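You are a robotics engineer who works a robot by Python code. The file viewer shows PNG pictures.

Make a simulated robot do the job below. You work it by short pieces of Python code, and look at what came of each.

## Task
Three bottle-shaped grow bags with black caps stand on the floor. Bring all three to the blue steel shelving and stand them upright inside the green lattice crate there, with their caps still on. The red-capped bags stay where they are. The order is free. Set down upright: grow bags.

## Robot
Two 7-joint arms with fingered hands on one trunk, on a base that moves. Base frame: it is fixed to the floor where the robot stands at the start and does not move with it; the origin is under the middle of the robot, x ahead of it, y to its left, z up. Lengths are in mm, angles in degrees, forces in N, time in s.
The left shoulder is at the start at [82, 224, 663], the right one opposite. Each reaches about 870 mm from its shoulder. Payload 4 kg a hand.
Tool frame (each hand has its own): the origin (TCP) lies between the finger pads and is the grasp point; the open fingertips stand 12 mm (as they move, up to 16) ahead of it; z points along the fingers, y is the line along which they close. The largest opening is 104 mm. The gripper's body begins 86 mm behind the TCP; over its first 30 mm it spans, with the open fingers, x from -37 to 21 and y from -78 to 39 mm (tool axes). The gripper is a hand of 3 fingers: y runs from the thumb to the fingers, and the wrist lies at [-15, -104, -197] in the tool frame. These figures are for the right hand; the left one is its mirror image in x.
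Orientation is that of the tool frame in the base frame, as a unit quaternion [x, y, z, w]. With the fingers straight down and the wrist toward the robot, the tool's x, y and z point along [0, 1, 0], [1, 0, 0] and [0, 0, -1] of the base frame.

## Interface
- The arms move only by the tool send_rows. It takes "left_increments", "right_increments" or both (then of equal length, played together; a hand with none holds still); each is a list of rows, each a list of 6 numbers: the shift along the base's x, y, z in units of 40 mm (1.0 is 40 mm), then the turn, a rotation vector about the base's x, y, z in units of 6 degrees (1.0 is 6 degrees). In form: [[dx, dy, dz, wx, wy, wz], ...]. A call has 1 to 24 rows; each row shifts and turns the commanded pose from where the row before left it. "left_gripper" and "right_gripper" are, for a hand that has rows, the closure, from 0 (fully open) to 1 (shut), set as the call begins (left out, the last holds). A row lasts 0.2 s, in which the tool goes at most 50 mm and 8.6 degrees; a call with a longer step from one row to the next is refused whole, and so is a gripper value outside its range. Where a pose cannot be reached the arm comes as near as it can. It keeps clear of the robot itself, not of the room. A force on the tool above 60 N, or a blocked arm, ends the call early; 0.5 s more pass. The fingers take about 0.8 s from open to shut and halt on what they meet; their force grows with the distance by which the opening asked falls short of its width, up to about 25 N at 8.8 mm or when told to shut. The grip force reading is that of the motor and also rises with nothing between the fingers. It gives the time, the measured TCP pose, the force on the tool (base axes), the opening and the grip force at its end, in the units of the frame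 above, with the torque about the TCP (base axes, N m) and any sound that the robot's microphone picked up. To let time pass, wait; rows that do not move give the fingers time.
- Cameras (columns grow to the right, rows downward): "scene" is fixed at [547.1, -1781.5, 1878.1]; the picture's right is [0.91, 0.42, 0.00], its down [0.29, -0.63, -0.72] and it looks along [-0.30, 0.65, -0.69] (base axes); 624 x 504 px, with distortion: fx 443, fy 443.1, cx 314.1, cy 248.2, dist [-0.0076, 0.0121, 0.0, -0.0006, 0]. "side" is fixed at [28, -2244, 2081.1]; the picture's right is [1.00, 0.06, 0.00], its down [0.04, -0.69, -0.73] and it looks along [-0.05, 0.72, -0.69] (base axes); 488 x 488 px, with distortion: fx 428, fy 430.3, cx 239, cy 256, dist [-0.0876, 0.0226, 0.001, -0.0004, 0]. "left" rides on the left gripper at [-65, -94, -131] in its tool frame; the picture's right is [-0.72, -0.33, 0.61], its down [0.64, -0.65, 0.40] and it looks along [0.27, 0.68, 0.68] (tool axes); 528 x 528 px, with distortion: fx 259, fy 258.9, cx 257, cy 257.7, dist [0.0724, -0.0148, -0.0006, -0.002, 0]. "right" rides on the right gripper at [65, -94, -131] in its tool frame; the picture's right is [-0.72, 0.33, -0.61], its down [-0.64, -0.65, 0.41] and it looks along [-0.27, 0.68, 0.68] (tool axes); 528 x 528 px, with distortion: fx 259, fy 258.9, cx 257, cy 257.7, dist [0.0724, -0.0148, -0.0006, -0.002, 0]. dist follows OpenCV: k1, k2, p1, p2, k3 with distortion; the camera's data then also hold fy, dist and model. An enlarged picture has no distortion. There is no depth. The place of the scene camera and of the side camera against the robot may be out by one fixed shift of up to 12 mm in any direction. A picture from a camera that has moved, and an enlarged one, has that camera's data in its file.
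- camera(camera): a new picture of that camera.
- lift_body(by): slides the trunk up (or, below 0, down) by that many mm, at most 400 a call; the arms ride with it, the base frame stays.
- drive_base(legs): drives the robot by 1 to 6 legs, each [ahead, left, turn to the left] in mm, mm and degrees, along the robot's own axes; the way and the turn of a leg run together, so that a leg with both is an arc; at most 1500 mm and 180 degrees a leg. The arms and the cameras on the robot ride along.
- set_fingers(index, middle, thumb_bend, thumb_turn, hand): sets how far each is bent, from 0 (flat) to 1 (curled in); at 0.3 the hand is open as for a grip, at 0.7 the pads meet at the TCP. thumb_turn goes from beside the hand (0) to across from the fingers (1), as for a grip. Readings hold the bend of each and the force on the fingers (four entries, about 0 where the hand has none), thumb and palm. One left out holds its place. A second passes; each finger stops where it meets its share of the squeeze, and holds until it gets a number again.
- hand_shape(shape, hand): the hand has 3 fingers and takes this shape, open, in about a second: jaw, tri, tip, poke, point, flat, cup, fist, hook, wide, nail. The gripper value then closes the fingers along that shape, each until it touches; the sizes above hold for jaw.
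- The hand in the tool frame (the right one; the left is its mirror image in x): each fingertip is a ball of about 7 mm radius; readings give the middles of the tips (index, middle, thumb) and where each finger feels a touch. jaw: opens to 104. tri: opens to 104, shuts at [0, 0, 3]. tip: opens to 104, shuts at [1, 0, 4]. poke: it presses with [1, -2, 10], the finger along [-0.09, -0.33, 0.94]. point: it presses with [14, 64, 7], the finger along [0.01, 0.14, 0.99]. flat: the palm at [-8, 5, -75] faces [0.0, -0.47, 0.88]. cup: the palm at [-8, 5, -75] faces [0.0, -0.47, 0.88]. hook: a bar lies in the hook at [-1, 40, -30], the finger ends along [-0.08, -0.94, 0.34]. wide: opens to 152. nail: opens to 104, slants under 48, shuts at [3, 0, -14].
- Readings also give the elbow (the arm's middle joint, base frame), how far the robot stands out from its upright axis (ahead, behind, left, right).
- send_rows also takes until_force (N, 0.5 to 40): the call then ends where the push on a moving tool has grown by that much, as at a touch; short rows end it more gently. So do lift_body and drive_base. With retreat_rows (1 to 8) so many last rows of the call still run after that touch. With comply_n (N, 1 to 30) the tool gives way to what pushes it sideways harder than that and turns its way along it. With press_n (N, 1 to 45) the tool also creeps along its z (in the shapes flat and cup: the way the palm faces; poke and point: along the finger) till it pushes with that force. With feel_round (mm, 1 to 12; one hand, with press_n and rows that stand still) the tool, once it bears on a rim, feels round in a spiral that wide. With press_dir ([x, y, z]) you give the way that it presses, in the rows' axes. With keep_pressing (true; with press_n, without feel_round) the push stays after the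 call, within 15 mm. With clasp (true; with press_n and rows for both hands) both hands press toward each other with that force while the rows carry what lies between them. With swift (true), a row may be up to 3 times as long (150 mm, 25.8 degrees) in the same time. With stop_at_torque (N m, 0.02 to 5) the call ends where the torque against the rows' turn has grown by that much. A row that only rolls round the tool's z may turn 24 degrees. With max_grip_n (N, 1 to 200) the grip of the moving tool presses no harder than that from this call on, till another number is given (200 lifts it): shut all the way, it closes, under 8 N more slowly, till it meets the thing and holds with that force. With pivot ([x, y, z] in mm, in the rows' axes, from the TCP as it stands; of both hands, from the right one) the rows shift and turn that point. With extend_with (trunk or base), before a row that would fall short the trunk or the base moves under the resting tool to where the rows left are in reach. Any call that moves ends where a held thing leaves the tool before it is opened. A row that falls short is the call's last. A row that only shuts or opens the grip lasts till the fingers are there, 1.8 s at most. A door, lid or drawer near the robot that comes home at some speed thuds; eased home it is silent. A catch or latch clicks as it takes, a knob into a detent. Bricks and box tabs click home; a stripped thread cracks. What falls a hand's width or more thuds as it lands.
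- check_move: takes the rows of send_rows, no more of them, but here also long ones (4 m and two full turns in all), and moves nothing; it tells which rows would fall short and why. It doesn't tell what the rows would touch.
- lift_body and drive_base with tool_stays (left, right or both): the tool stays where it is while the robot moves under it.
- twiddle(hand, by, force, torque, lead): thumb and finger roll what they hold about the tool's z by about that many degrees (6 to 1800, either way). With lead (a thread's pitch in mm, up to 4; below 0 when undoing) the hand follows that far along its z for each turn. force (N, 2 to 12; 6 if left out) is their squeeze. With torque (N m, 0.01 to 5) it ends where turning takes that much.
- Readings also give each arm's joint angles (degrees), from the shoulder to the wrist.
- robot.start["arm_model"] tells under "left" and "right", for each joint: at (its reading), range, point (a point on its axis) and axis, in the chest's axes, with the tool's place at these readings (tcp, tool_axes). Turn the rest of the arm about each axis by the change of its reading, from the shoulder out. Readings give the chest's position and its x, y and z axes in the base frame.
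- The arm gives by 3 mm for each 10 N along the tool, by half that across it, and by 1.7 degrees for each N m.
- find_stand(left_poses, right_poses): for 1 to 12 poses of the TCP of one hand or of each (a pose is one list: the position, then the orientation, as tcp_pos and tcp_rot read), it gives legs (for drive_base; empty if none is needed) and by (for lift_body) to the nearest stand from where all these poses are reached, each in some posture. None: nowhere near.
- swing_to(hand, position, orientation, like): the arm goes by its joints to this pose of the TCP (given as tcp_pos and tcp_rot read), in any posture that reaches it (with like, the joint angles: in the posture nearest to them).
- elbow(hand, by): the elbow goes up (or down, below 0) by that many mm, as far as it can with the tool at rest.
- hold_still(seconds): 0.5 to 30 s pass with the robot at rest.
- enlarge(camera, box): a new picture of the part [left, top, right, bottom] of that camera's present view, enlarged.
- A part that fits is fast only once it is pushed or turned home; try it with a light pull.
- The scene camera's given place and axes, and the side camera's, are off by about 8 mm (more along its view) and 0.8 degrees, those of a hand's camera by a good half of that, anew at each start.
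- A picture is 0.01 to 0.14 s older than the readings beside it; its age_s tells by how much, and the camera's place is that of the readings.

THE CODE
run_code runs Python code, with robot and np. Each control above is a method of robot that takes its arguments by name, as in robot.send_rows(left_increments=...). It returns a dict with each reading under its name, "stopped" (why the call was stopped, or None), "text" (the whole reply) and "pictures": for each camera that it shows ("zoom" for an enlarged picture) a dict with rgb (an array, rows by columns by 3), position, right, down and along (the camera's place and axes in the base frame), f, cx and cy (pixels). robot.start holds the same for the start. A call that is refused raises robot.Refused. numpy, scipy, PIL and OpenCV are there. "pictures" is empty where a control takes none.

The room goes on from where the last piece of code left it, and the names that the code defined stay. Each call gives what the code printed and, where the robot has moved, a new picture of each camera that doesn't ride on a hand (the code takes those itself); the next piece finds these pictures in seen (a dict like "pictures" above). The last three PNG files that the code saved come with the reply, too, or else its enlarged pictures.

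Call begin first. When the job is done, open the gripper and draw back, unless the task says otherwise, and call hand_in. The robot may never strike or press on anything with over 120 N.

Request:
begin()

```text
The code runs in /workdir/runs/start0.
t: 0.0
left_tcp_pos: [609.4, 46.1, 310.5]
left_tcp_rot: [0.707, 0.707, 0.0, -0.002]
left_wrist_force: [0.9, 0.1, 0.3]
left_ft_torque: [-0.01, 0.02, 0.0]
left_grip_width: 103.6
left_grip_force: 0.1
left_shape: jaw
left_bend: [0.3, 0.3, 0.3, 0.97]
left_finger forces: [0.1, 0.0, 0.1, 0.0, 0.1, 0.0]
left_fingertips: [[-6.0, 57.5, 2.4], [11.1, 59.9, 4.3], [0.6, -58.9, 2.5]]
left_joint angles: [33.8, 15.3, -32.7, 94.7, 7.5, -84.6, 42.6]
left_elbow: [279.9, 274.3, 413.0]
right_tcp_pos: [486.5, -386.5, 218.4]
right_tcp_rot: [0.708, 0.707, 0.0, 0.0]
right_wrist_force: [-0.7, -1.2, 0.1]
right_ft_torque: [-0.01, 0.01, -0.02]
right_grip_width: 103.4
right_grip_force: 0.1
right_shape: jaw
right_bend: [0.3, 0.3, 0.3, 0.97]
right_finger forces: [0.0, 0.0, 0.1, 0.0, 0.1, 0.1]
right_fingertips: [[6.5, 57.5, 3.2], [-11.0, 59.6, 4.5], [0.4, -59.3, 1.6]]
right_joint angles: [-3.8, 59.2, -17.4, 106.1, 36.2, -47.1, 30.1]
right_elbow: [82.3, -497.5, 485.4]
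trunk travel left (down, up): [-75.0, 865.0]
robot x, y, heading: [0.4, -1.4, 0.0]
stands out: [685.0, 348.0, 344.0, 574.0]
chest position: [0.7, -1.4, 658.3]
chest axes: [[1.0, 0.0, -0.0021], [0.0, 1.0, 0.0014], [0.0021, -0.0014, 1.0]]
at 0 s; pictures: scene, side
```

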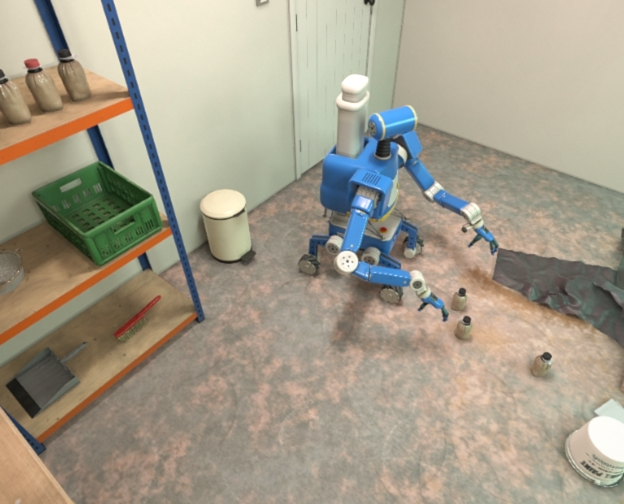

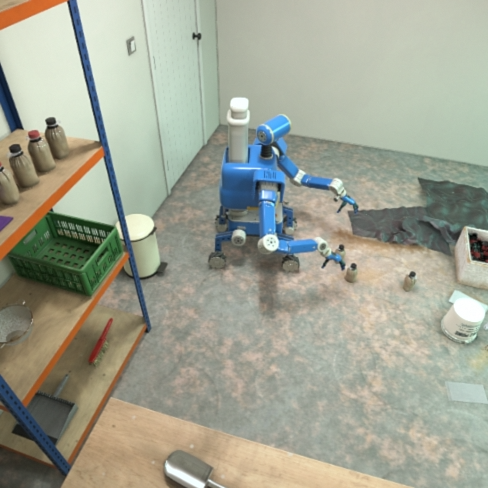

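```python
import numpy as np, cv2
from PIL import Image
print(robot.start.keys())
print(robot.start['arm_model'])
for k,v in robot.start['pictures'].items(): print(k,{a:b for a,b in v.items() if a!='rgb'})
def save(p,name): Image.fromarray(p['rgb']).save(name)
z1=robot.enlarge(camera='scene',box=[430,270,580,390]); print(z1['text']); save(z1['pictures']['zoom'],'z1.png')
z2=robot.enlarge(camera='scene',box=[10,130,210,300]); save(z2['pictures']['zoom'],'z2.png')
z3=robot.enlarge(camera='side',box=[320,220,430,310]); save(z3['pictures']['zoom'],'z3.png')
```

```text
dict_keys(['stopped', 'text', 't', 'left_tcp_pos', 'left_tcp_rot', 'left_wrist_force', 'left_ft_torque', 'left_grip_width', 'left_grip_force', 'left_shape', 'left_bend', 'left_finger forces', 'left_fingertips', 'left_joint angles', 'left_elbow', 'right_tcp_pos', 'right_tcp_rot', 'right_wrist_force', 'right_ft_torque', 'right_grip_width', 'right_grip_force', 'right_shape', 'right_bend', 'right_finger forces', 'right_fingertips', 'right_joint angles', 'right_elbow', 'trunk travel left (down, up)', 'robot x, y, heading', 'stands out', 'chest position', 'chest axes', 'pictures', 'arm_model'])
{'left': {'at': [33.84, 15.26, -32.69, 94.67, 7.51, -84.64, 42.61], 'range': [[-66.0, 170.0], [-23.0, 147.0], [-147.0, 147.0], [2.0, 144.0], [-164.0, 164.0], [-115.0, 115.0], [-172.0, 172.0]], 'point': [[68.6, 156.0, 0.8], [80.2, 224.9, 4.1], [133.7, 245.3, -73.0], [279.4, 273.0, -243.5], [363.4, 208.8, -228.9], [502.8, 62.3, -148.5], [536.0, 62.2, -192.4]], 'axis': [[0.0006, -0.9558, -0.2941], [0.8295, -0.1638, 0.534], [-0.5583, -0.212, 0.8021], [-0.4633, -0.7224, -0.5133], [-0.6406, 0.6732, -0.3693], [-0.5393, -0.7368, -0.4077], [-0.6041, 0.0012, 0.7969]], 'slides': [False, False, False, False, False, False, False], 'tcp':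 [607.8, 46.9, -345.5], 'tool_axes': [[-0.0003, 1.0, -0.0017], [1.0, 0.0003, 0.0028], [0.0028, -0.0017, -1.0]]}, 'right': {'at': [-3.81, 59.16, -17.37, 106.14, 36.2, -47.09, 30.11], 'range': [[-66.0, 170.0], [-23.0, 147.0], [-147.0, 147.0], [2.0, 144.0], [-164.0, 164.0], [-115.0, 115.0], [-172.0, 172.0]], 'point': [[68.6, -154.0, 1.2], [67.3, -224.0, 1.4], [62.6, -306.5, -47.6], [80.0, -494.8, -171.3], [180.3, -480.8, -205.0], [379.6, -400.9, -239.9], [412.8, -401.0, -283.8]], 'axis': [[-0.0006, -0.9549, 0.2969], [-0.9979, 0.0197, 0.0613], [-0.0483, -0.8589, -0.5099], [0.3386, -0.4944, 0.8006], [0.9161, 0.3675, -0.1605], [0.4001, -0.8642, 0.305], [0.6042, -0.0015, -0.7969]], 'slides': [False, False, False, False, False, False, False], 'tcp': [484.6, -386.2, -436.9], 'tool_axes': [[-0.0004, 1.0, -0.0022], [1.0, 0.0004, 0.003], [0.003, -0.0022, -1.0]]}}
scene {'position': array([  547.1, -1781.5,  1878.1]), 'right': array([0.9063, 0.4227, 0.    ]), 'down': array([ 0.2932, -0.6286, -0.7203]), 'along': array([-0.3045,  0.6528, -0.6937]), 'f': 443.0, 'cx': 314.1, 'cy': 248.2, 'fy': 443.1, 'dist': array([-0.0076,  0.0121,  0.    , -0.0006,  0.    ]), 'model': 'radial', 'age_s': 0.033}
right {'position': array([ 392.2, -321.1,  350.3]), 'right': array([ 0.3273, -0.7191,  0.613 ]), 'down': array([-0.6522, -0.6413, -0.4041]), 'along': array([ 0.6837, -0.2675, -0.6789]), 'f': 259.0, 'cx': 257.0, 'cy': 257.7, 'fy': 258.9, 'dist': array([ 0.0724, -0.0148, -0.0006, -0.002 ,  0.    ]), 'model': 'radial', 'age_s': 0.048}
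left {'position': array([515.3, -18.3, 441. ]), 'right': array([-0.3263, -0.7187, -0.614 ]), 'down': array([-0.6542,  0.6406, -0.4022]), 'along': array([ 0.6824,  0.2704, -0.6791]), 'f': 259.0, 'cx': 257.0, 'cy': 257.7, 'fy': 258.9, 'dist': array([ 0.0724, -0.0148, -0.0006, -0.002 ,  0.    ]), 'model': 'radial', 'age_s': 0.019}
side {'position': array([   28. , -2244. ,  2081.1]), 'right': array([0.998 , 0.0635, 0.    ]), 'down': array([ 0.0437, -0.6864, -0.7259]), 'along': array([-0.0461,  0.7244, -0.6878]), 'f': 428.0, 'cx': 239.0, 'cy': 256.0, 'fy': 430.3, 'dist': array([-0.0876,  0.0226,  0.001 , -0.0004,  0.    ]), 'model': 'radial', 'age_s': 0.024}
4.15 times; it has an f, cx and cy of its own
at 0 s; pictures: z1.png, z2.png, z3.png
```

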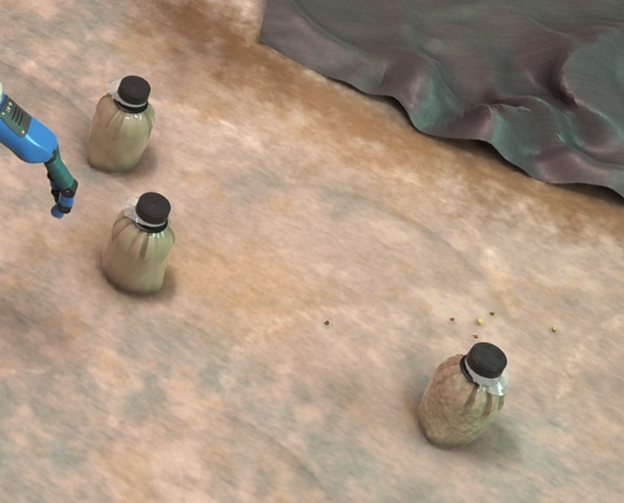

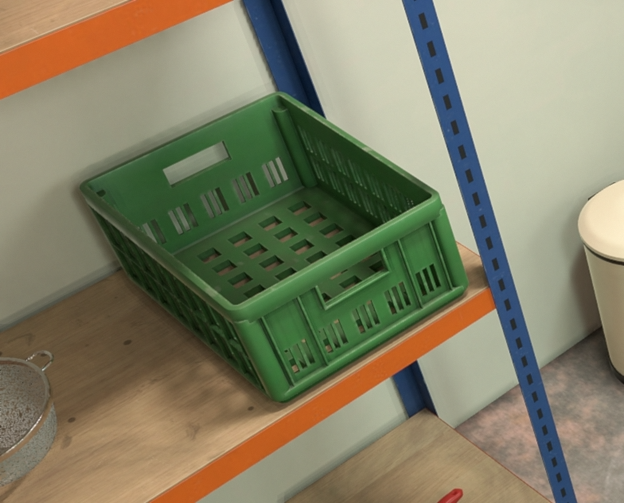

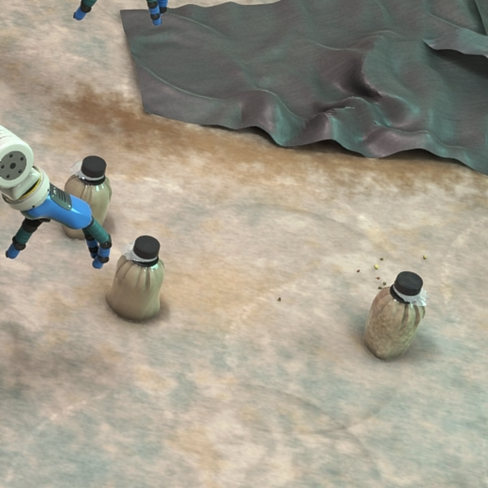

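```python
from scipy.spatial.transform import Rotation as R
def ray(p,u,v):
    f=p['f']; fy=p.get('fy',f)
    d=p.get('dist',None)
    if d is not None and np.any(d):
        K=np.array([[f,0,p['cx']],[0,fy,p['cy']],[0,0,1.]])
        xy=cv2.undistortPoints(np.array([[[u,v]]],float),K,np.array(d,float))[0,0]
    else: xy=np.array([(u-p['cx'])/f,(v-p['cy'])/fy])
    r=xy[0]*np.array(p['right'])+xy[1]*np.array(p['down'])+np.array(p['along'])
    return np.array(p['position'],float), r/np.linalg.norm(r)
def tri(*obs):
    A=np.zeros((3,3));b=np.zeros(3);rs=[]
    for p,u,v in obs:
        o,r=ray(p,u,v);M=np.eye(3)-np.outer(r,r);A+=M;b+=M@o;rs.append((o,M))
    x=np.linalg.solve(A,b)
    return x.round(1),[round(float(np.linalg.norm(M@(x-o))),1) for o,M in rs]
def onz(p,u,v,z):
    o,r=ray(p,u,v);return (o+r*(z-o[2])/r[2]).round(1)
def proj(p,X):
    X=np.atleast_2d(np.array(X,float))-p['position']
    c=np.stack([X@p['right'],X@p['down'],X@p['along']],1)
    K=np.array([[p['f'],0,p['cx']],[0,p.get('fy',p['f']),p['cy']],[0,0,1.]])
    d=p.get('dist',None); d=np.zeros(5) if d is None else np.array(d,float)
    return cv2.projectPoints(c,np.zeros(3),np.zeros(3),K,d)[0][:,0]
Z1=z1['pictures']['zoom'];Z2=z2['pictures']['zoom'];Z3=z3['pictures']['zoom']
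print({a:b for a,b in Z1.items() if a!='rgb'})
for a,b in [((135,86),(94,162)),((154,204),(146,244)),((487,356),(409,280))]:
    print(tri((Z1,*a),(Z3,*b)))
for a in [(115,160),(134,279),(452,427)]: print(onz(Z1,*a,0))
L=robot.camera(camera='left')['pictures']['left'];Rr=robot.camera(camera='right')['pictures']['right']
save(L,'l.png');save(Rr,'r.png')
z4=robot.enlarge(camera='side',box=[0,180,160,340]);Z4=z4['pictures']['zoom']; save(Z4,'z4.png')
```

```text
{'position': array([  547.1, -1781.5,  1878.1]), 'right': array([0.9063, 0.4227, 0.    ]), 'down': array([ 0.2932, -0.6286, -0.7203]), 'along': array([-0.3045,  0.6528, -0.6937]), 'f': 1837.7, 'cx': -481.4, 'cy': -88.3, 'age_s': 0.033}
(array([602.4, -46.1, 105.5]), [20.5, 20.5])
(array([ 660.4, -228.7,  108.4]), [19.2, 19.2])
(array([1028.5, -307.8,  136.4]), [19.8, 19.8])
[ 616.5 -107.5    0. ]
[ 676.2 -282.2    0. ]
[1046.2 -332.1    0. ]
at 0 s; pictures: l.png, r.png, z4.png
```

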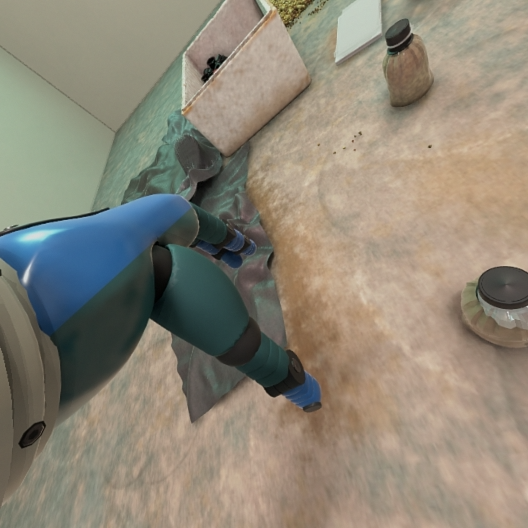

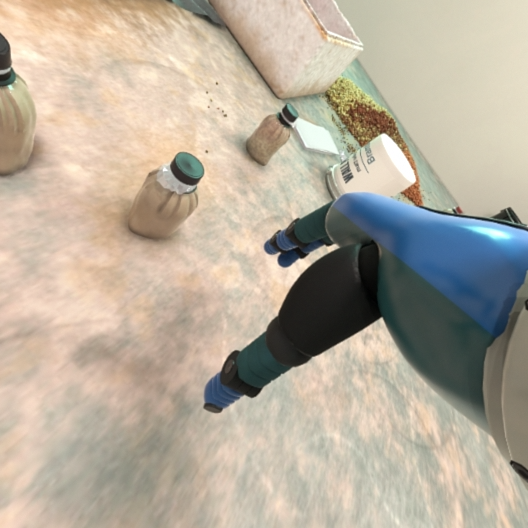

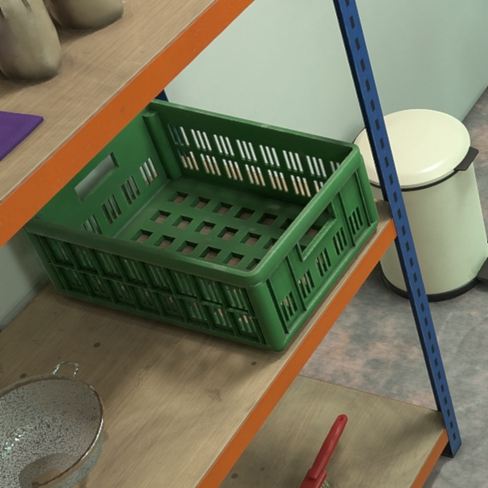

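```python
S=robot.start['pictures']['scene'];D=robot.start['pictures']['side']
print('cap3',tri((L,398,27),(Rr,291,111)))
print('cap3',tri((L,398,27),(Rr,291,111),(Z1,487,356),(Z3,409,280)))
print('cap1',tri((L,505,284),(Z1,135,86)),tri((L,505,284),(Z3,94,162)))
print('cap2',tri((Rr,189,165),(Z1,154,204)),tri((Rr,189,165),(Z3,146,244)))
for n,a,b in [('rim fn',(240,313),(256,277)),('rim ff',(437,196),(356,146)),('bot fn',(282,402),(279,349)),('shelf ff',(491,289),(392,222))]:
    print(n,tri((Z2,*a),(Z4,*b)))
print('post foot',tri((S,201,319),(D,148,330)))
a=robot.enlarge(camera='scene',box=[0,0,250,250])['pictures']['zoom'];save(a,'a.png');ZA=a
b=robot.enlarge(camera='side',box=[0,80,200,280])['pictures']['zoom'];save(b,'b.png');ZB=b
c=robot.enlarge(camera='scene',box=[270,60,520,340])['pictures']['zoom'];save(c,'c.png');ZC=c
```

```text
cap3 (array([1020.5, -323.2,  131.2]), [2.0, 2.0])
cap3 (array([1022.6, -317.9,  137.4]), [8.6, 7.6, 17.9, 24.2])
cap1 (array([601.7, -96.8, 128.3]), [8.3, 8.3]) (array([581.5, -87.6, 167.5]), [2.0, 2.0])
cap2 (array([ 665.6, -270.9,  125.3]), [4.2, 4.2]) (array([ 629.6, -275. ,  163.6]), [10.9, 10.9])
rim fn (array([ -702.5, -1051.7,   809.1]), [10.4, 10.4])
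rim ff (array([-637.4, -764.9,  813.3]), [12.6, 12.6])
bot fn (array([ -709.2, -1048.3,   648.6]), [12.0, 12.0])
shelf ff (array([-621.5, -736.4,  627.2]), [10.3, 10.3])
post foot (array([-620.4, -716.7,  -36.4]), [12.7, 12.7])
at 0 s; pictures: a.png, b.png, c.png
```

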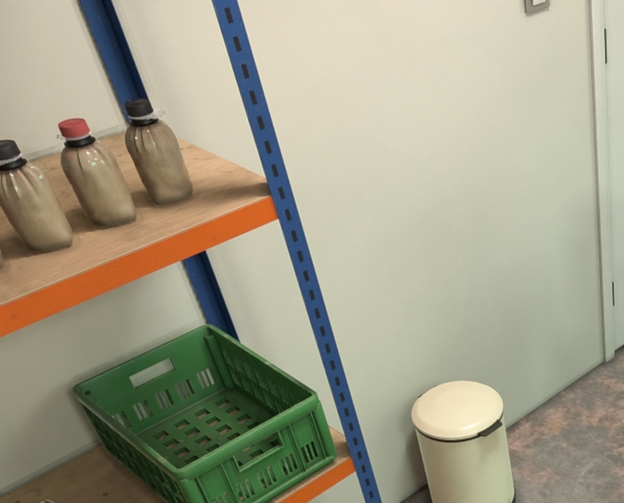

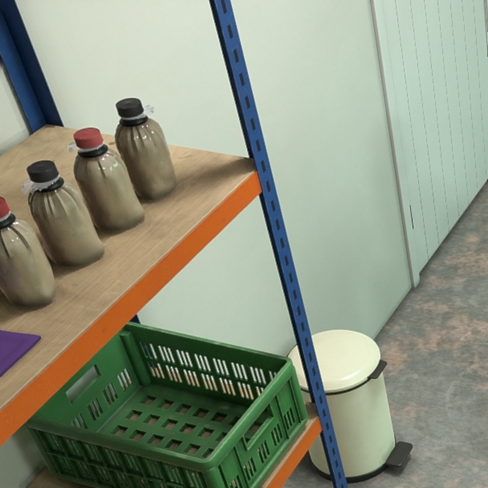

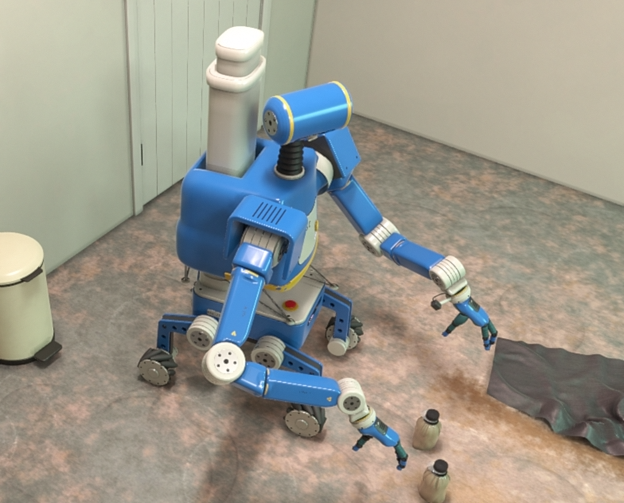

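```python
def zoom(cam,box,name):
    p=robot.enlarge(camera=cam,box=box)['pictures']['zoom'];save(p,name);return p
A=zoom('right',[110,135,230,255],'a.png')
B=zoom('left',[355,5,465,115],'b.png')
C=zoom('right',[225,85,315,175],'c.png')
```

```text
at 0 s; pictures: a.png, b.png, c.png
```

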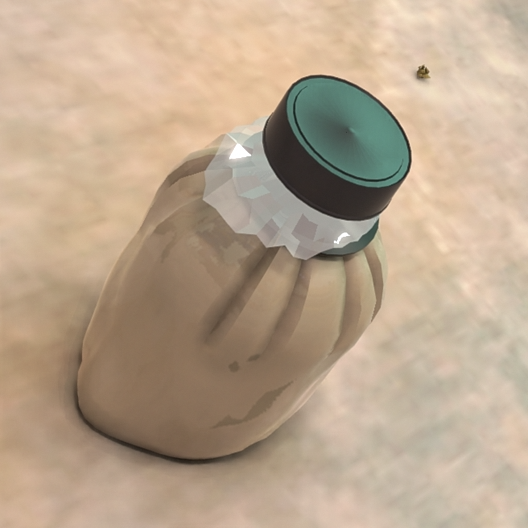

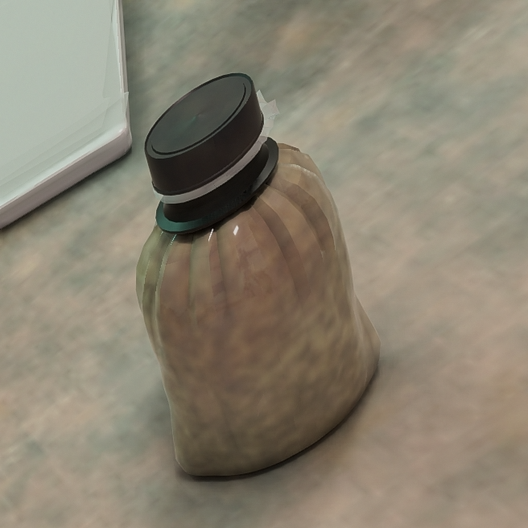

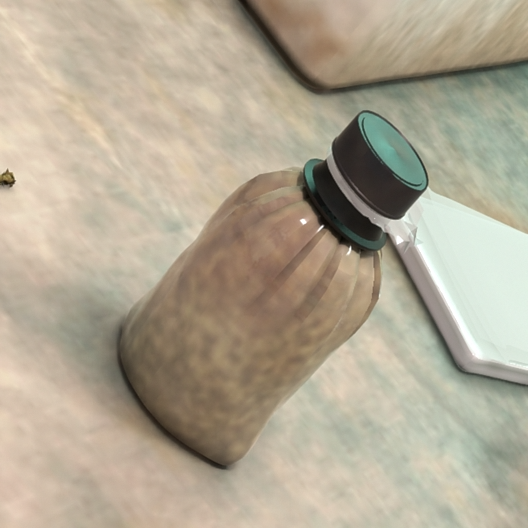

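```python
st=dict(robot.start)
def upd(r):
    for k,v in r.items():
        if k not in('pictures','text'): st[k]=v
    return r
def pose(h): return np.array(st[h+'_tcp_pos'],float),R.from_quat(st[h+'_tcp_rot'])
def mkrows(h,p=None,rot=None,step=30,astep=6,n=None):
    p0,r0=pose(h)
    dp=np.zeros(3) if p is None else np.array(p,float)-p0
    dr=np.zeros(3) if rot is None else np.degrees((rot*r0.inv()).as_rotvec())
    if n is None: n=int(max(1,np.ceil(np.linalg.norm(dp)/step),np.ceil(np.linalg.norm(dr)/astep)))
    return [list(map(float,np.r_[dp/n/40,dr/n/6]))]*n
def show(h):
    p,r=pose(h);m=r.as_matrix()
    print(h,p,'y',m[:,1].round(2),'z',m[:,2].round(2),'F',st[h+'_wrist_force'],'T',st[h+'_ft_torque'],'w',st[h+'_grip_width'],'gf',st[h+'_grip_force'],'J',st[h+'_joint angles'],'elb',st[h+'_elbow'])
def move(h,p=None,rot=None,step=30,astep=6,grip=None,quiet=False,**kw):
    rows=mkrows(h,p,rot,step,astep)
    for i in range(0,len(rows),24):
        a={h+'_increments':rows[i:i+24]}
        if grip is not None: a[h+'_gripper']=grip
        r=upd(robot.send_rows(**a,**kw))
        if r['stopped']: print('STOP',r['stopped']);break
    if not quiet: show(h)
    return r
def check(h,p=None,rot=None):
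    rows=mkrows(h,p,rot,n=12)
    r=robot.check_move(**{h+'_increments':rows});print(r['text']);return r
def cam(h,name=None):
    p=robot.camera(camera=h)['pictures'][h]
    if name: save(p,name)
    return p
DOWN=R.from_matrix(np.array([[0,1,0],[1,0,0],[0,0,-1]]).T)
def Rz(a): return R.from_euler('z',a,degrees=True)
def Ry(a): return R.from_euler('y',a,degrees=True)
def Rx(a): return R.from_euler('x',a,degrees=True)
def zoomat(h,X,half,name):
    p=cam(h);u,v=proj(p,X)[0]
    n=p['rgb'].shape
    u=min(max(u,half),n[1]-half);v=min(max(v,half),n[0]-half)
    return zoom(h,[int(u-half),int(v-half),int(u+half),int(v+half)],name)
r=move('right',[560,-330,260],DOWN)
print(r['text'])
V1=cam('right','a.png')
V1b2=zoomat('right',[665,-275,70],70,'b.png')
V1l=zoomat('left',[600,-97,70],70,'c.png')
```

```text
right [ 557.6 -329.8  261.6] y [ 1. -0. -0.] z [-0.  0. -1.] F [-0.1, 0.3, 0.6] T [0.03, -0.02, 0.01] w 103.4 gf 0.1 J [12.0, 52.8, -21.8, 103.2, 34.8, -59.3, 32.0] elb [157.9, -470.9, 468.3]
t: 2.0
left_tcp_pos: [609.6, 46.5, 310.5]
left_tcp_rot: [0.707, 0.707, 0.0, -0.002]
left_wrist_force: [-0.1, 0.1, -0.2]
left_ft_torque: [0.01, -0.01, 0.01]
left_grip_width: 103.6
left_grip_force: 0.2
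left_shape: jaw
left_bend: [0.3, 0.3, 0.3, 0.97]
left_finger forces: [0.0, 0.0, 0.0, 0.1, 0.1, 0.1]
left_fingertips: [[-6.0, 57.5, 2.4], [11.1, 59.9, 4.3], [0.6, -58.9, 2.5]]
left_joint angles: [33.9, 15.3, -32.7, 94.6, 7.5, -84.7, 42.6]
left_elbow: [282.4, 273.6, 419.5]
right_tcp_pos: [557.6, -329.8, 261.6]
right_tcp_rot: [0.708, 0.707, 0.0, -0.001]
right_wrist_force: [-0.1, 0.3, 0.6]
right_ft_torque: [0.03, -0.02, 0.01]
right_grip_width: 103.4
right_grip_force: 0.1
right_shape: jaw
right_bend: [0.3, 0.3, 0.3, 0.97]
right_finger forces: [0.1, 0.0, 0.1, 0.1, 0.0, 0.0]
right_fingertips: [[6.5, 57.5, 3.2], [-11.0, 59.6, 4.5], [0.4, -59.3, 1.6]]
right_joint angles: [12.0, 52.8, -21.8, 103.2, 34.8, -59.3, 32.0]
right_elbow: [157.9, -470.9, 468.3]
right joints allow a turn about the tool's z of: [90.0, -180.0]
trunk travel left (down, up): [-75.0, 865.0]
robot x, y, heading: [0.4, -1.4, 0.0]
stands out: [685.0, 347.0, 344.0, 550.0]
chest position: [0.9, -1.2, 658.3]
chest axes: [[1.0, 0.0001, -0.0023], [-0.0001, 1.0, 0.0012], [0.0023, -0.0012, 1.0]]
at 2 s; pictures: scene, side, a.png, b.png, c.png
```

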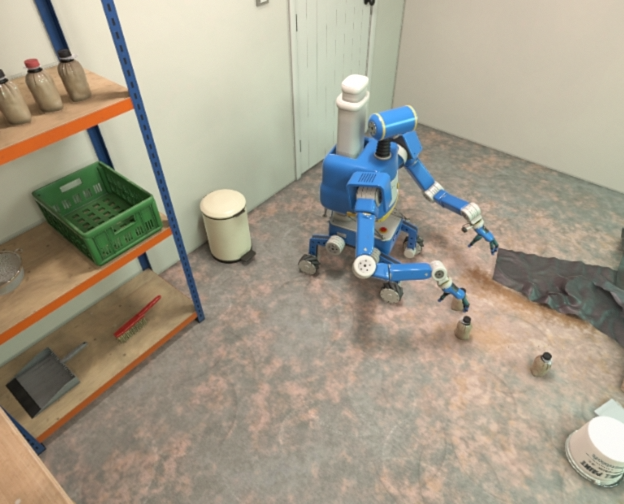

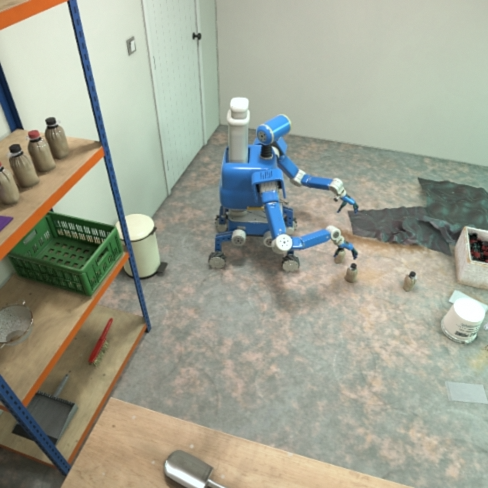

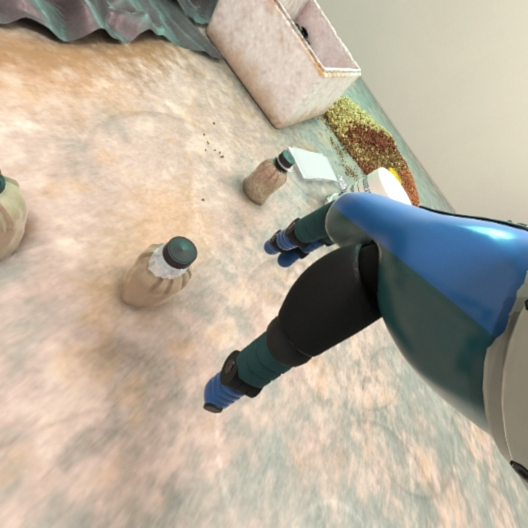

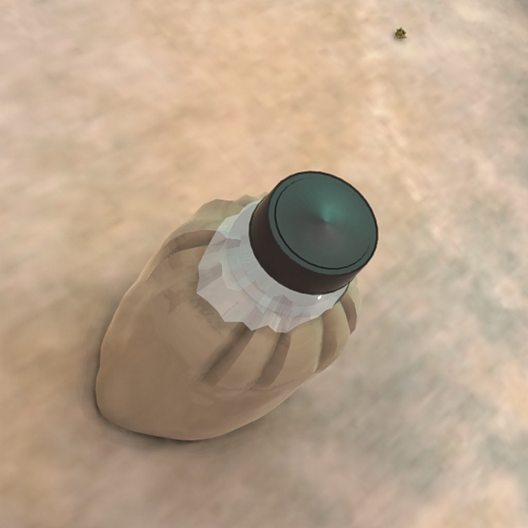

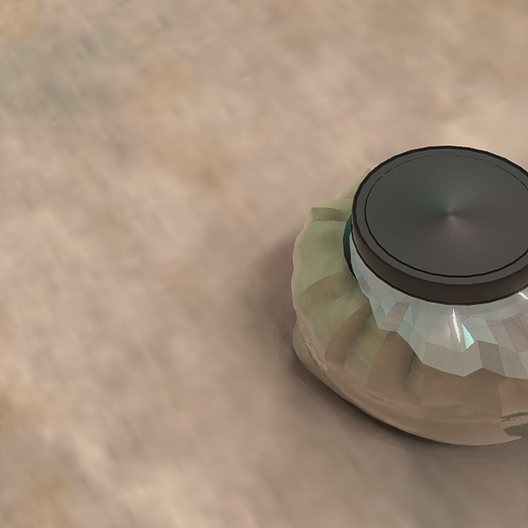

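```python
print('cap2',tri((A,352,131),(V1b2,327,222)))
print('cap3',tri((B,196,117),(C,394,151)))
r=move('right',[720,-330,270],DOWN)
V2b2=zoomat('right',[655,-275,70],75,'a.png')
r=move('left',[540,-30,270],DOWN)
V2l=zoomat('left',[600,-97,70],75,'b.png')
V2l2=zoomat('left',[655,-275,70],60,'c.png')
```

```text
cap2 (array([ 649.2, -278.7,  137.4]), [1.0, 1.0])
cap3 (array([1026.8, -324. ,  129.8]), [4.3, 4.3])
right [ 720.4 -329.6  271.5] y [ 1.    0.   -0.01] z [-0.01  0.   -1.  ] F [0.0, -0.4, -0.1] T [0.03, 0.0, -0.02] w 103.4 gf 0.0 J [40.2, 39.3, -27.5, 62.0, 41.6, -53.7, 14.9] elb [296.9, -390.0, 491.5]
left [539.4 -29.2 270.4] y [1. 0. 0.] z [ 0. -0. -1.] F [0.5, 0.9, -0.3] T [0.04, -0.01, 0.0] w 103.6 gf 0.0 J [32.2, 12.4, -47.6, 97.7, 1.4, -86.8, 57.5] elb [270.0, 256.0, 403.9]
at 6 s; pictures: scene, side, a.png, b.png, c.png
```

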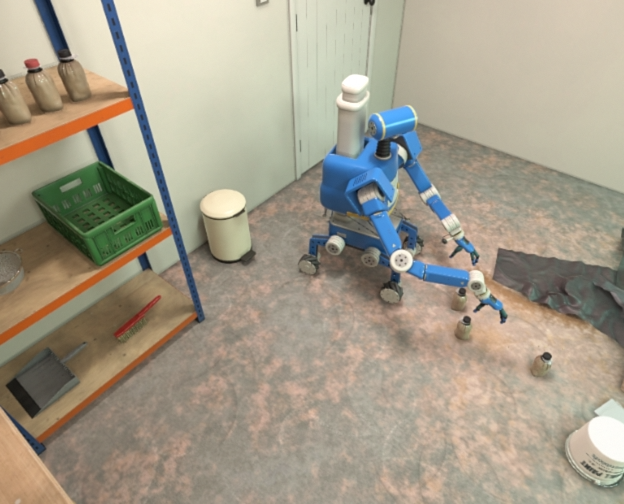

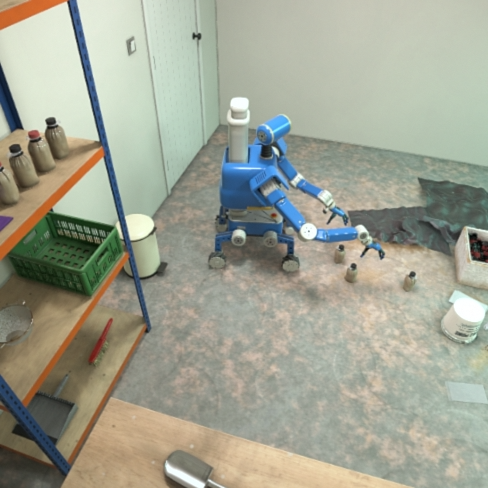

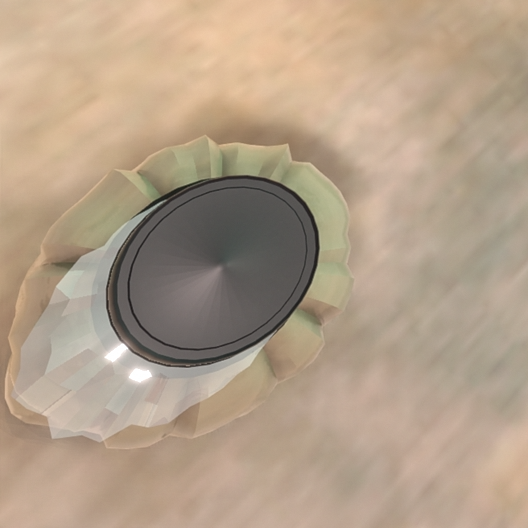

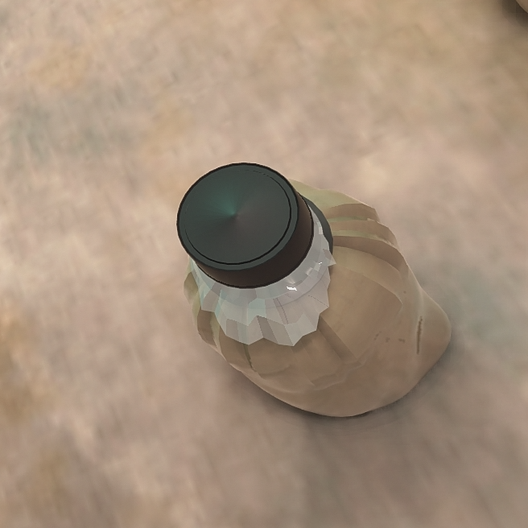

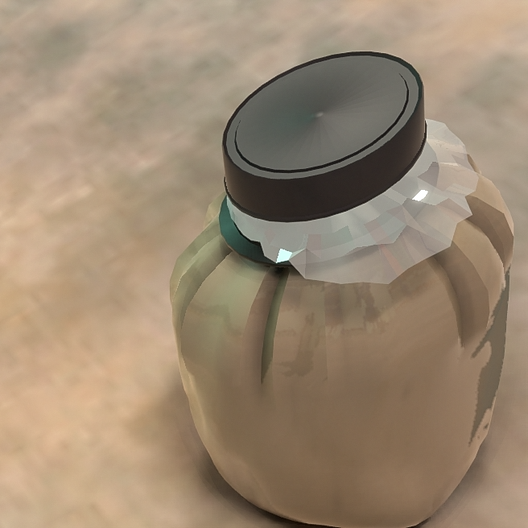

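```python
print('cap2',tri((A,352,131),(V1b2,327,222),(V2b2,222,266)))
print('cap2',tri((A,352,131),(V1b2,327,222),(V2b2,222,266),(V2l2,319,116)))
print('cap1',tri((V1l,451,215),(V2l,235,214)))
def rect(p,c,e1,e2,w=(-70,70),h=(-70,70),s=3,grid=10):
    a=np.arange(w[0],w[1],1/s);b=np.arange(h[1],h[0],-1/s)
    aa,bb=np.meshgrid(a,b)
    X=np.array(c,float)+aa[...,None]*np.array(e1)+bb[...,None]*np.array(e2)
    uv=proj(p,X.reshape(-1,3)).reshape(*aa.shape,2).astype(np.float32)
    im=cv2.remap(np.ascontiguousarray(p['rgb']),uv[...,0],uv[...,1],cv2.INTER_LINEAR)
    ov=im.copy()
    for g in np.arange(np.ceil(w[0]/grid)*grid,w[1],grid):
        x=int((g-w[0])*s);cv2.line(ov,(x,0),(x,im.shape[0]),(255,0,0) if g==0 else (0,0,255),1)
    for g in np.arange(np.ceil(h[0]/grid)*grid,h[1],grid):
        y=int((h[1]-g)*s);cv2.line(ov,(0,y),(im.shape[1],y),(255,0,0) if g==0 else (0,0,255),1)
    im=cv2.addWeighted(im,.7,ov,.3,0)
    for g in np.arange(np.ceil(w[0]/grid/2)*grid*2,w[1],grid*2): cv2.putText(im,str(int(g)),(int((g-w[0])*s)-8,10),0,.35,(0,0,0))
    for g in np.arange(np.ceil(h[0]/grid/2)*grid*2,h[1],grid*2): cv2.putText(im,str(int(g)),(0,int((h[1]-g)*s)+4),0,.35,(0,0,0))
    return im
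def sideview(p,c):
    d=np.array([c[0],c[1],0.])-p['position'];d[2]=0;d/=np.linalg.norm(d)
    e1=np.array([d[1],-d[0],0]);print('e1',e1.round(2))
    return rect(p,[c[0],c[1],0 if len(c)<3 else c[2]],e1,[0,0,1],(-60,60),(-50,170))
def topview(p,c,z): return rect(p,[c[0],c[1],z],[1,0,0],[0,1,0])
def sv(name,ims): Image.fromarray(np.hstack(ims)).save(name)
c2=[649,-278];c3=[1026,-324];c1=[595,-98]
sv('a.png',[sideview(A,c2),sideview(V2l2,c2),sideview(B,c3),sideview(C,c3)])
sv('b.png',[topview(V2b2,c2,75),topview(V1b2,c2,0),topview(A,c2,0)])
sv('c.png',[topview(V1l,c1,75),topview(V1l,c1,0),topview(V2l,c1,0)])
```

```text
cap2 (array([ 651.9, -278.7,  134.7]), [1.4, 0.9, 0.6])
cap2 (array([ 654.8, -277.4,  128.8]), [2.6, 2.6, 2.8, 4.4])
cap1 (array([592.5, -98.3, 129.2]), [0.8, 0.8])
e1 [ 0.17 -0.99  0.  ]
e1 [-0.67 -0.74  0.  ]
e1 [-0.51 -0.86  0.  ]
e1 [-0. -1.  0.]
at 6 s; pictures: a.png, b.png, c.png
```

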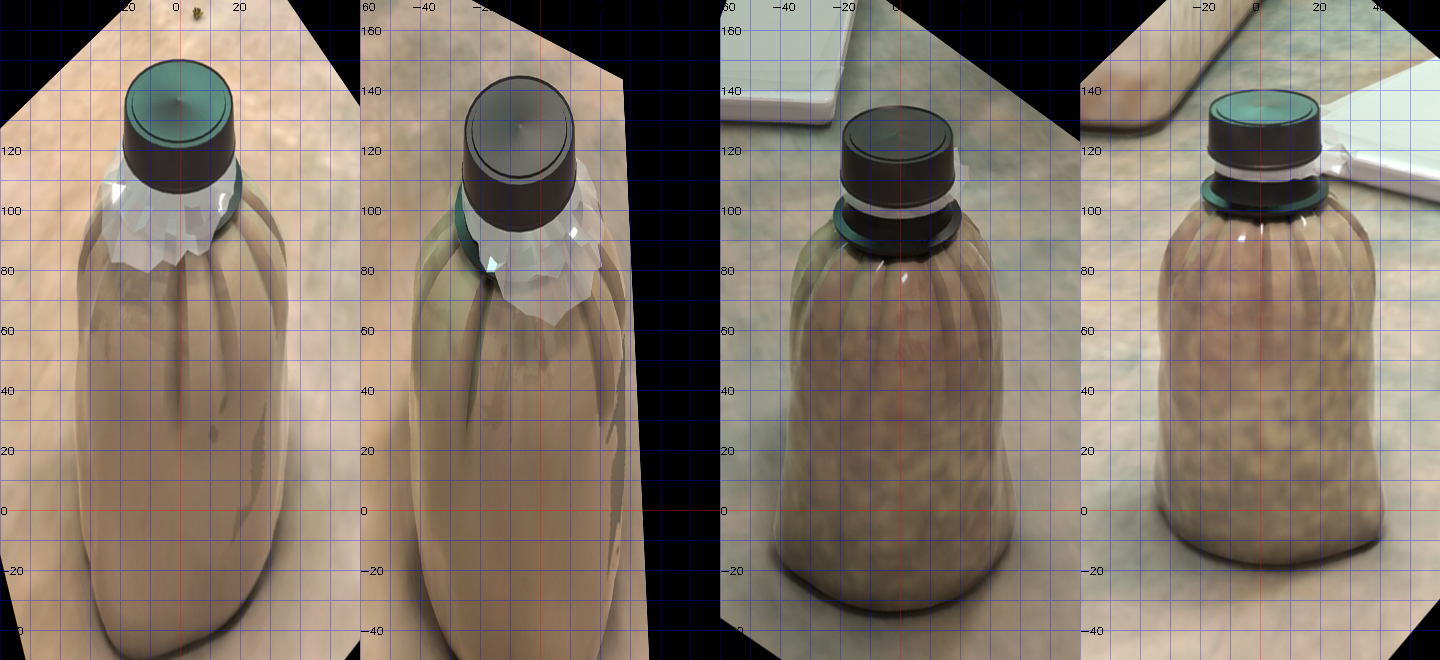

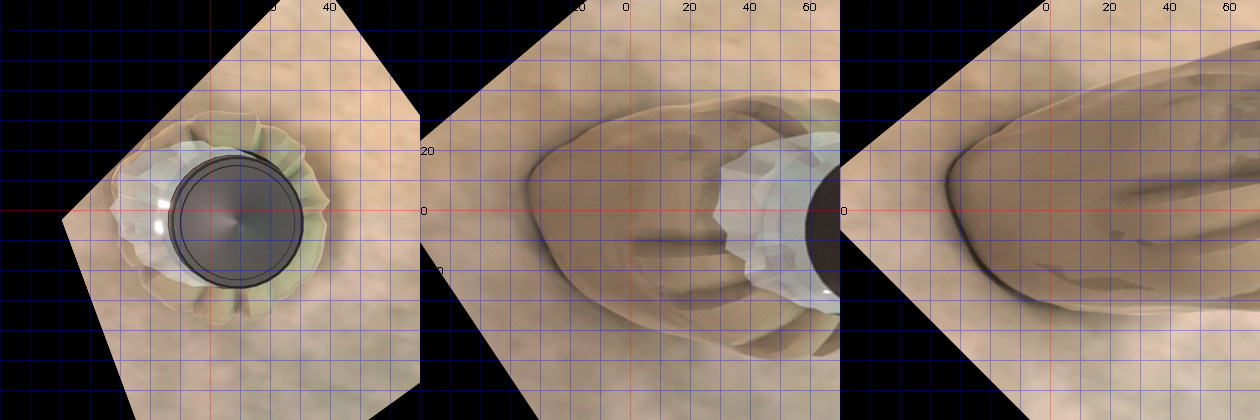

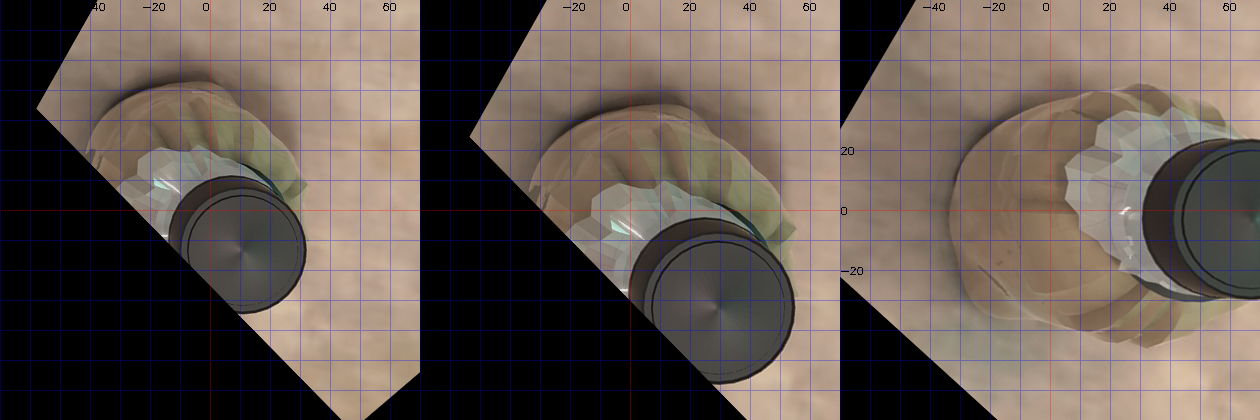

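```python
from scipy.optimize import least_squares
caps=np.array([[593,-98,131],[653,-279,132],[1026,-325,131]],float)
obsS=[(Z1,135,86),(Z1,154,204),(Z1,487,356)];obsD=[(Z3,94,162),(Z3,146,244),(Z3,409,280)]
pairs=[((Z2,240,313),(Z4,256,277)),((Z2,437,196),(Z4,356,146)),((Z2,282,402),(Z4,279,349)),((ZA,138,103),(ZB,129,103)),((ZA,73,123),(ZB,88,134)),((ZA,277,219),(ZB,262,192)),((ZA,458,408),(ZB,334,358))]
def fix(p,x):
    q=dict(p);r=R.from_rotvec(np.radians(x[:3]))
    for k in('right','down','along'):q[k]=r.apply(p[k])
    q['position']=p['position']+x[3:6];return q
def perp(p,u,v,X):
    o,r=ray(p,u,v);d=X-o;return d-r*(d@r)
def tri0(*obs):
    A_=np.zeros((3,3));b=np.zeros(3)
    for p,u,v in obs:
        o,r=ray(p,u,v);M=np.eye(3)-np.outer(r,r);A_+=M;b+=M@o
    return np.linalg.solve(A_,b)
def res(x):
    o=[]
    for X,a,b in zip(caps,obsS,obsD):
        o+=list(perp(fix(a[0],x[:6]),*a[1:],X)/3)+list(perp(fix(b[0],x[6:]),*b[1:],X)/3)
    for a,b in pairs:
        a=(fix(a[0],x[:6]),*a[1:]);b=(fix(b[0],x[6:]),*b[1:]);X=tri0(a,b);o+=list(perp(*a,X)/3)
    a=(fix(S,x[:6]),201,319);b=(fix(D,x[6:]),148,330);X=tri0(a,b);o+=list(perp(*a,X)/5)+[X[2]/12]
    o+=list(x[:3]/.5)+list(x[3:6]/9)+list(x[6:9]/.5)+list(x[9:]/9)
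    return np.array(o)
sol=least_squares(res,np.zeros(12),diff_step=None,x_scale=[1,1,1,10,10,10]*2);xc=sol.x;print(xc.round(2),sol.cost)
fS=lambda p:fix(p,xc[:6]);fD=lambda p:fix(p,xc[6:])
def tSD(a,b): return tri((fS(a[0]),*a[1:]),(fD(b[0]),*b[1:]))
for n,(a,b) in zip(['rim fn','rim ff','bot fn','capb','capr','beam bottom','bin'],pairs): print(n,tSD(a,b))
print('top shelf',tSD((ZA,268,184),(ZB,255,160)))
print('shelf ff',tSD((Z2,491,289),(Z4,392,222)))
print('foot',tSD((S,201,319),(D,148,330)))
print('rim bf',tSD((Z2,281,93),(Z4,152,100)))
for z in (700,800,900): print('table',z,[onz(fD(D),u,v,z) for u,v in[(113,398),(250,440),(400,484)]],[onz(fS(S),u,v,z) for u,v in[(0,408),(74,503)]])
print('shelf edge',[onz(fS(S),u,v,665) for u,v in [(168,224),(0,334)]])
print('foot2',onz(fS(S),42,451,0))
```

```text
[-0.07  0.07  0.38 -2.27 -3.57  3.21 -0.6  -0.13 -0.13  2.65 -2.65 -3.34] 3.170045352444088
rim fn (array([ -680.7, -1086.5,   828.4]), [0.0, 0.0])
rim ff (array([-614.8, -809.4,  834.3]), [0.7, 0.7])
bot fn (array([ -688.3, -1083.2,   670.1]), [1.1, 1.1])
capb (array([-739.6, -857.5, 1377.8]), [0.1, 0.1])
capr (array([-762. , -955.6, 1377.7]), [0.7, 0.7])
beam bottom (array([-594.4, -792.9, 1191.8]), [0.4, 0.4])
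bin (array([-744.7, -247.6,  359.5]), [0.1, 0.1])
top shelf (array([-593.8, -790.3, 1250.6]), [0.7, 0.7])
shelf ff (array([-599.6, -782.2,  652.2]), [2.2, 2.2])
foot (array([-602. , -761.7,   -3.1]), [2.2, 2.2])
rim bf (array([-966.2, -724.6,  843. ]), [1.7, 1.7])
table 700 [array([ -449.9, -1560.6,   700. ]), array([   33.6, -1675.1,   700. ]), array([  498.9, -1790.2,   700. ])] [array([ -500.1, -1635.9,   700. ]), array([ -125.6, -1723.9,   700. ])]
table 800 [array([ -415.1, -1610.4,   800. ]), array([   33.4, -1716.6,   800. ]), array([  464.9, -1823.3,   800. ])] [array([ -411.6, -1648.5,   800. ]), array([  -68.8, -1729.1,   800. ])]
table 900 [array([ -380.2, -1660.2,   900. ]), array([   33.2, -1758.1,   900. ]), array([  430.9, -1856.4,   900. ])] [array([ -323.2, -1661.1,   900. ]), array([  -12.1, -1734.3,   900. ])]
shelf edge [array([-614.9, -775.9,  665. ]), array([ -759.1, -1456.7,   665. ])]
foot2 [ -795.2 -1601.4    -0. ]
at 6 s; pictures: none, as the robot has not moved
```

```python
move('left',[560,20,330],DOWN)
move('right',[653,-277,260],DOWN)
r=upd(robot.lift_body(by=-60));print(r['stopped']);show('right');show('left')
move('right',[653,-277,175],DOWN)
check('right',[653,-277,72],DOWN)
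def tips(h):
    p,r=pose(h);return p+r.apply(np.array(st[h+'_fingertips']))
def mark(p,pts,name,col=(255,0,0)):
    im=np.ascontiguousarray(p['rgb']).copy()
    for u,v in proj(p,pts):
        if abs(u)<5000 and abs(v)<5000: cv2.circle(im,(int(round(u)),int(round(v))),3,col,1)
    Image.fromarray(im).save(name)
P=zoom('right',[150,200,400,450],'a.png')
mark(P,np.vstack([tips('right'),[[653,-279,132]]]),'a.png')
P2=zoomat('left',[653,-279,130],110,'b.png')
mark(P2,np.vstack([tips('right'),[[653,-279,132]]]),'b.png')
```

```text
left [560.8  19.1 331. ] y [ 1. -0.  0.] z [ 0.  0. -1.] F [-0.1, 0.1, -0.3] T [0.01, 0.0, -0.01] w 103.6 gf 0.0 J [35.2, 18.4, -40.8, 104.7, 8.9, -92.5, 52.3] elb [283.6, 283.2, 421.8]
right [ 653.5 -277.6  260.4] y [ 1.  0. -0.] z [-0.  0. -1.] F [0.2, 0.2, -1.1] T [0.0, -0.02, -0.01] w 103.4 gf 0.0 J [29.0, 41.0, -27.9, 84.5, 31.8, -60.3, 29.3] elb [249.2, -408.4, 458.4]
None
right [ 654.1 -278.5  199.5] y [ 1.  0. -0.] z [-0.  0. -1.] F [-0.4, 0.4, 0.2] T [0.02, -0.01, 0.01] w 103.4 gf 0.0 J [29.4, 41.5, -28.7, 84.2, 32.4, -59.9, 29.7] elb [249.7, -409.7, 400.3]
left [560.6  19.2 270.2] y [1. 0. 0.] z [ 0.  0. -1.] F [-0.3, -0.1, -0.4] T [0.03, 0.03, 0.02] w 103.6 gf 0.0 J [35.4, 18.5, -40.8, 104.6, 9.1, -92.6, 52.4] elb [285.4, 283.9, 363.8]
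right [ 650.7 -276.5  174.8] y [1.   0.   0.01] z [ 0.01  0.   -1.  ] F [0.1, 0.1, -0.5] T [0.04, -0.04, -0.02] w 103.4 gf 0.1 J [28.2, 39.9, -29.6, 81.9, 30.3, -56.6, 29.8] elb [244.7, -404.7, 396.2]
every row is in reach
right fingertips at the last pose, as now bent (base frame): [[713.0, -270.0, 68.0], [714.0, -287.0, 68.0], [596.0, -276.0, 69.0]]
at 10 s; pictures: scene, side, a.png, b.png
```

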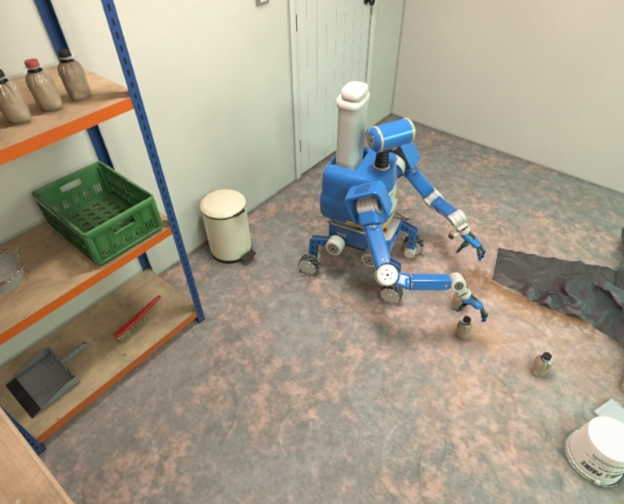

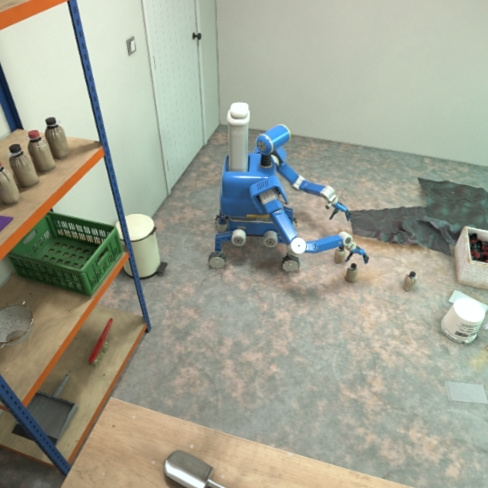

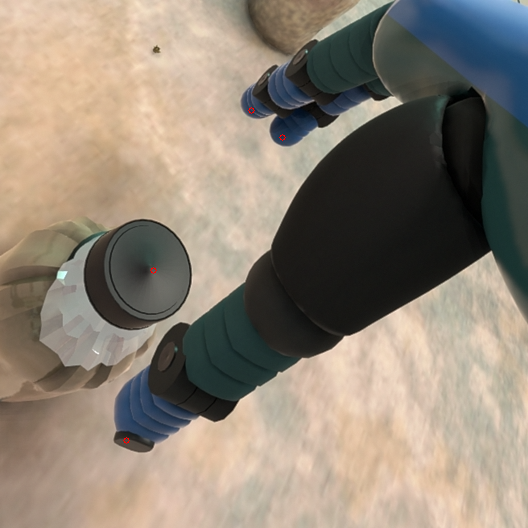

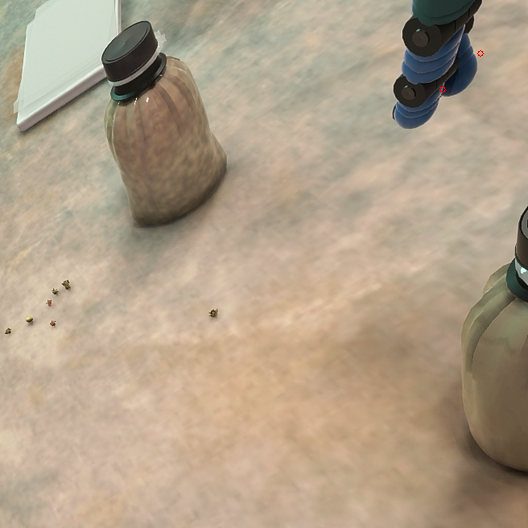

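```python
Pl=zoom('left',[130,200,380,450],'a.png')
mark(Pl,tips('left'),'a.png')
tipsR=tips('right');tipsL=tips('left')
print(P2['position'],P2['f'],P2['cx'],P2['cy'],proj(P2,tipsR))
Pl3=zoom('left',[380,60,528,208],'b.png')
mark(Pl3,tipsR,'b.png')
r=upd(robot.hold_still(seconds=.5));show('right');show('left')
```

```text
[466.7 -46.5 401.4] 655.2 -123.6 618.0 [[442.0973246   89.39674365]
 [479.87198161  53.44607748]
 [858.87267921 110.76153052]]
right [ 651.  -276.7  175.3] y [1.   0.01 0.01] z [ 0.01  0.   -1.  ] F [-0.8, -0.8, 0.4] T [0.01, 0.01, 0.01] w 103.4 gf 0.1 J [28.3, 39.9, -29.5, 81.8, 30.4, -56.7, 29.7] elb [244.7, -404.7, 396.2]
left [560.4  19.1 269.8] y [1. 0. 0.] z [ 0.  0. -1.] F [-0.5, 0.1, -0.7] T [0.0, 0.01, -0.02] w 103.6 gf 0.0 J [35.4, 18.5, -40.8, 104.6, 9.1, -92.5, 52.4] elb [285.4, 283.9, 363.8]
at 10 s; pictures: scene, side, a.png, b.png
```

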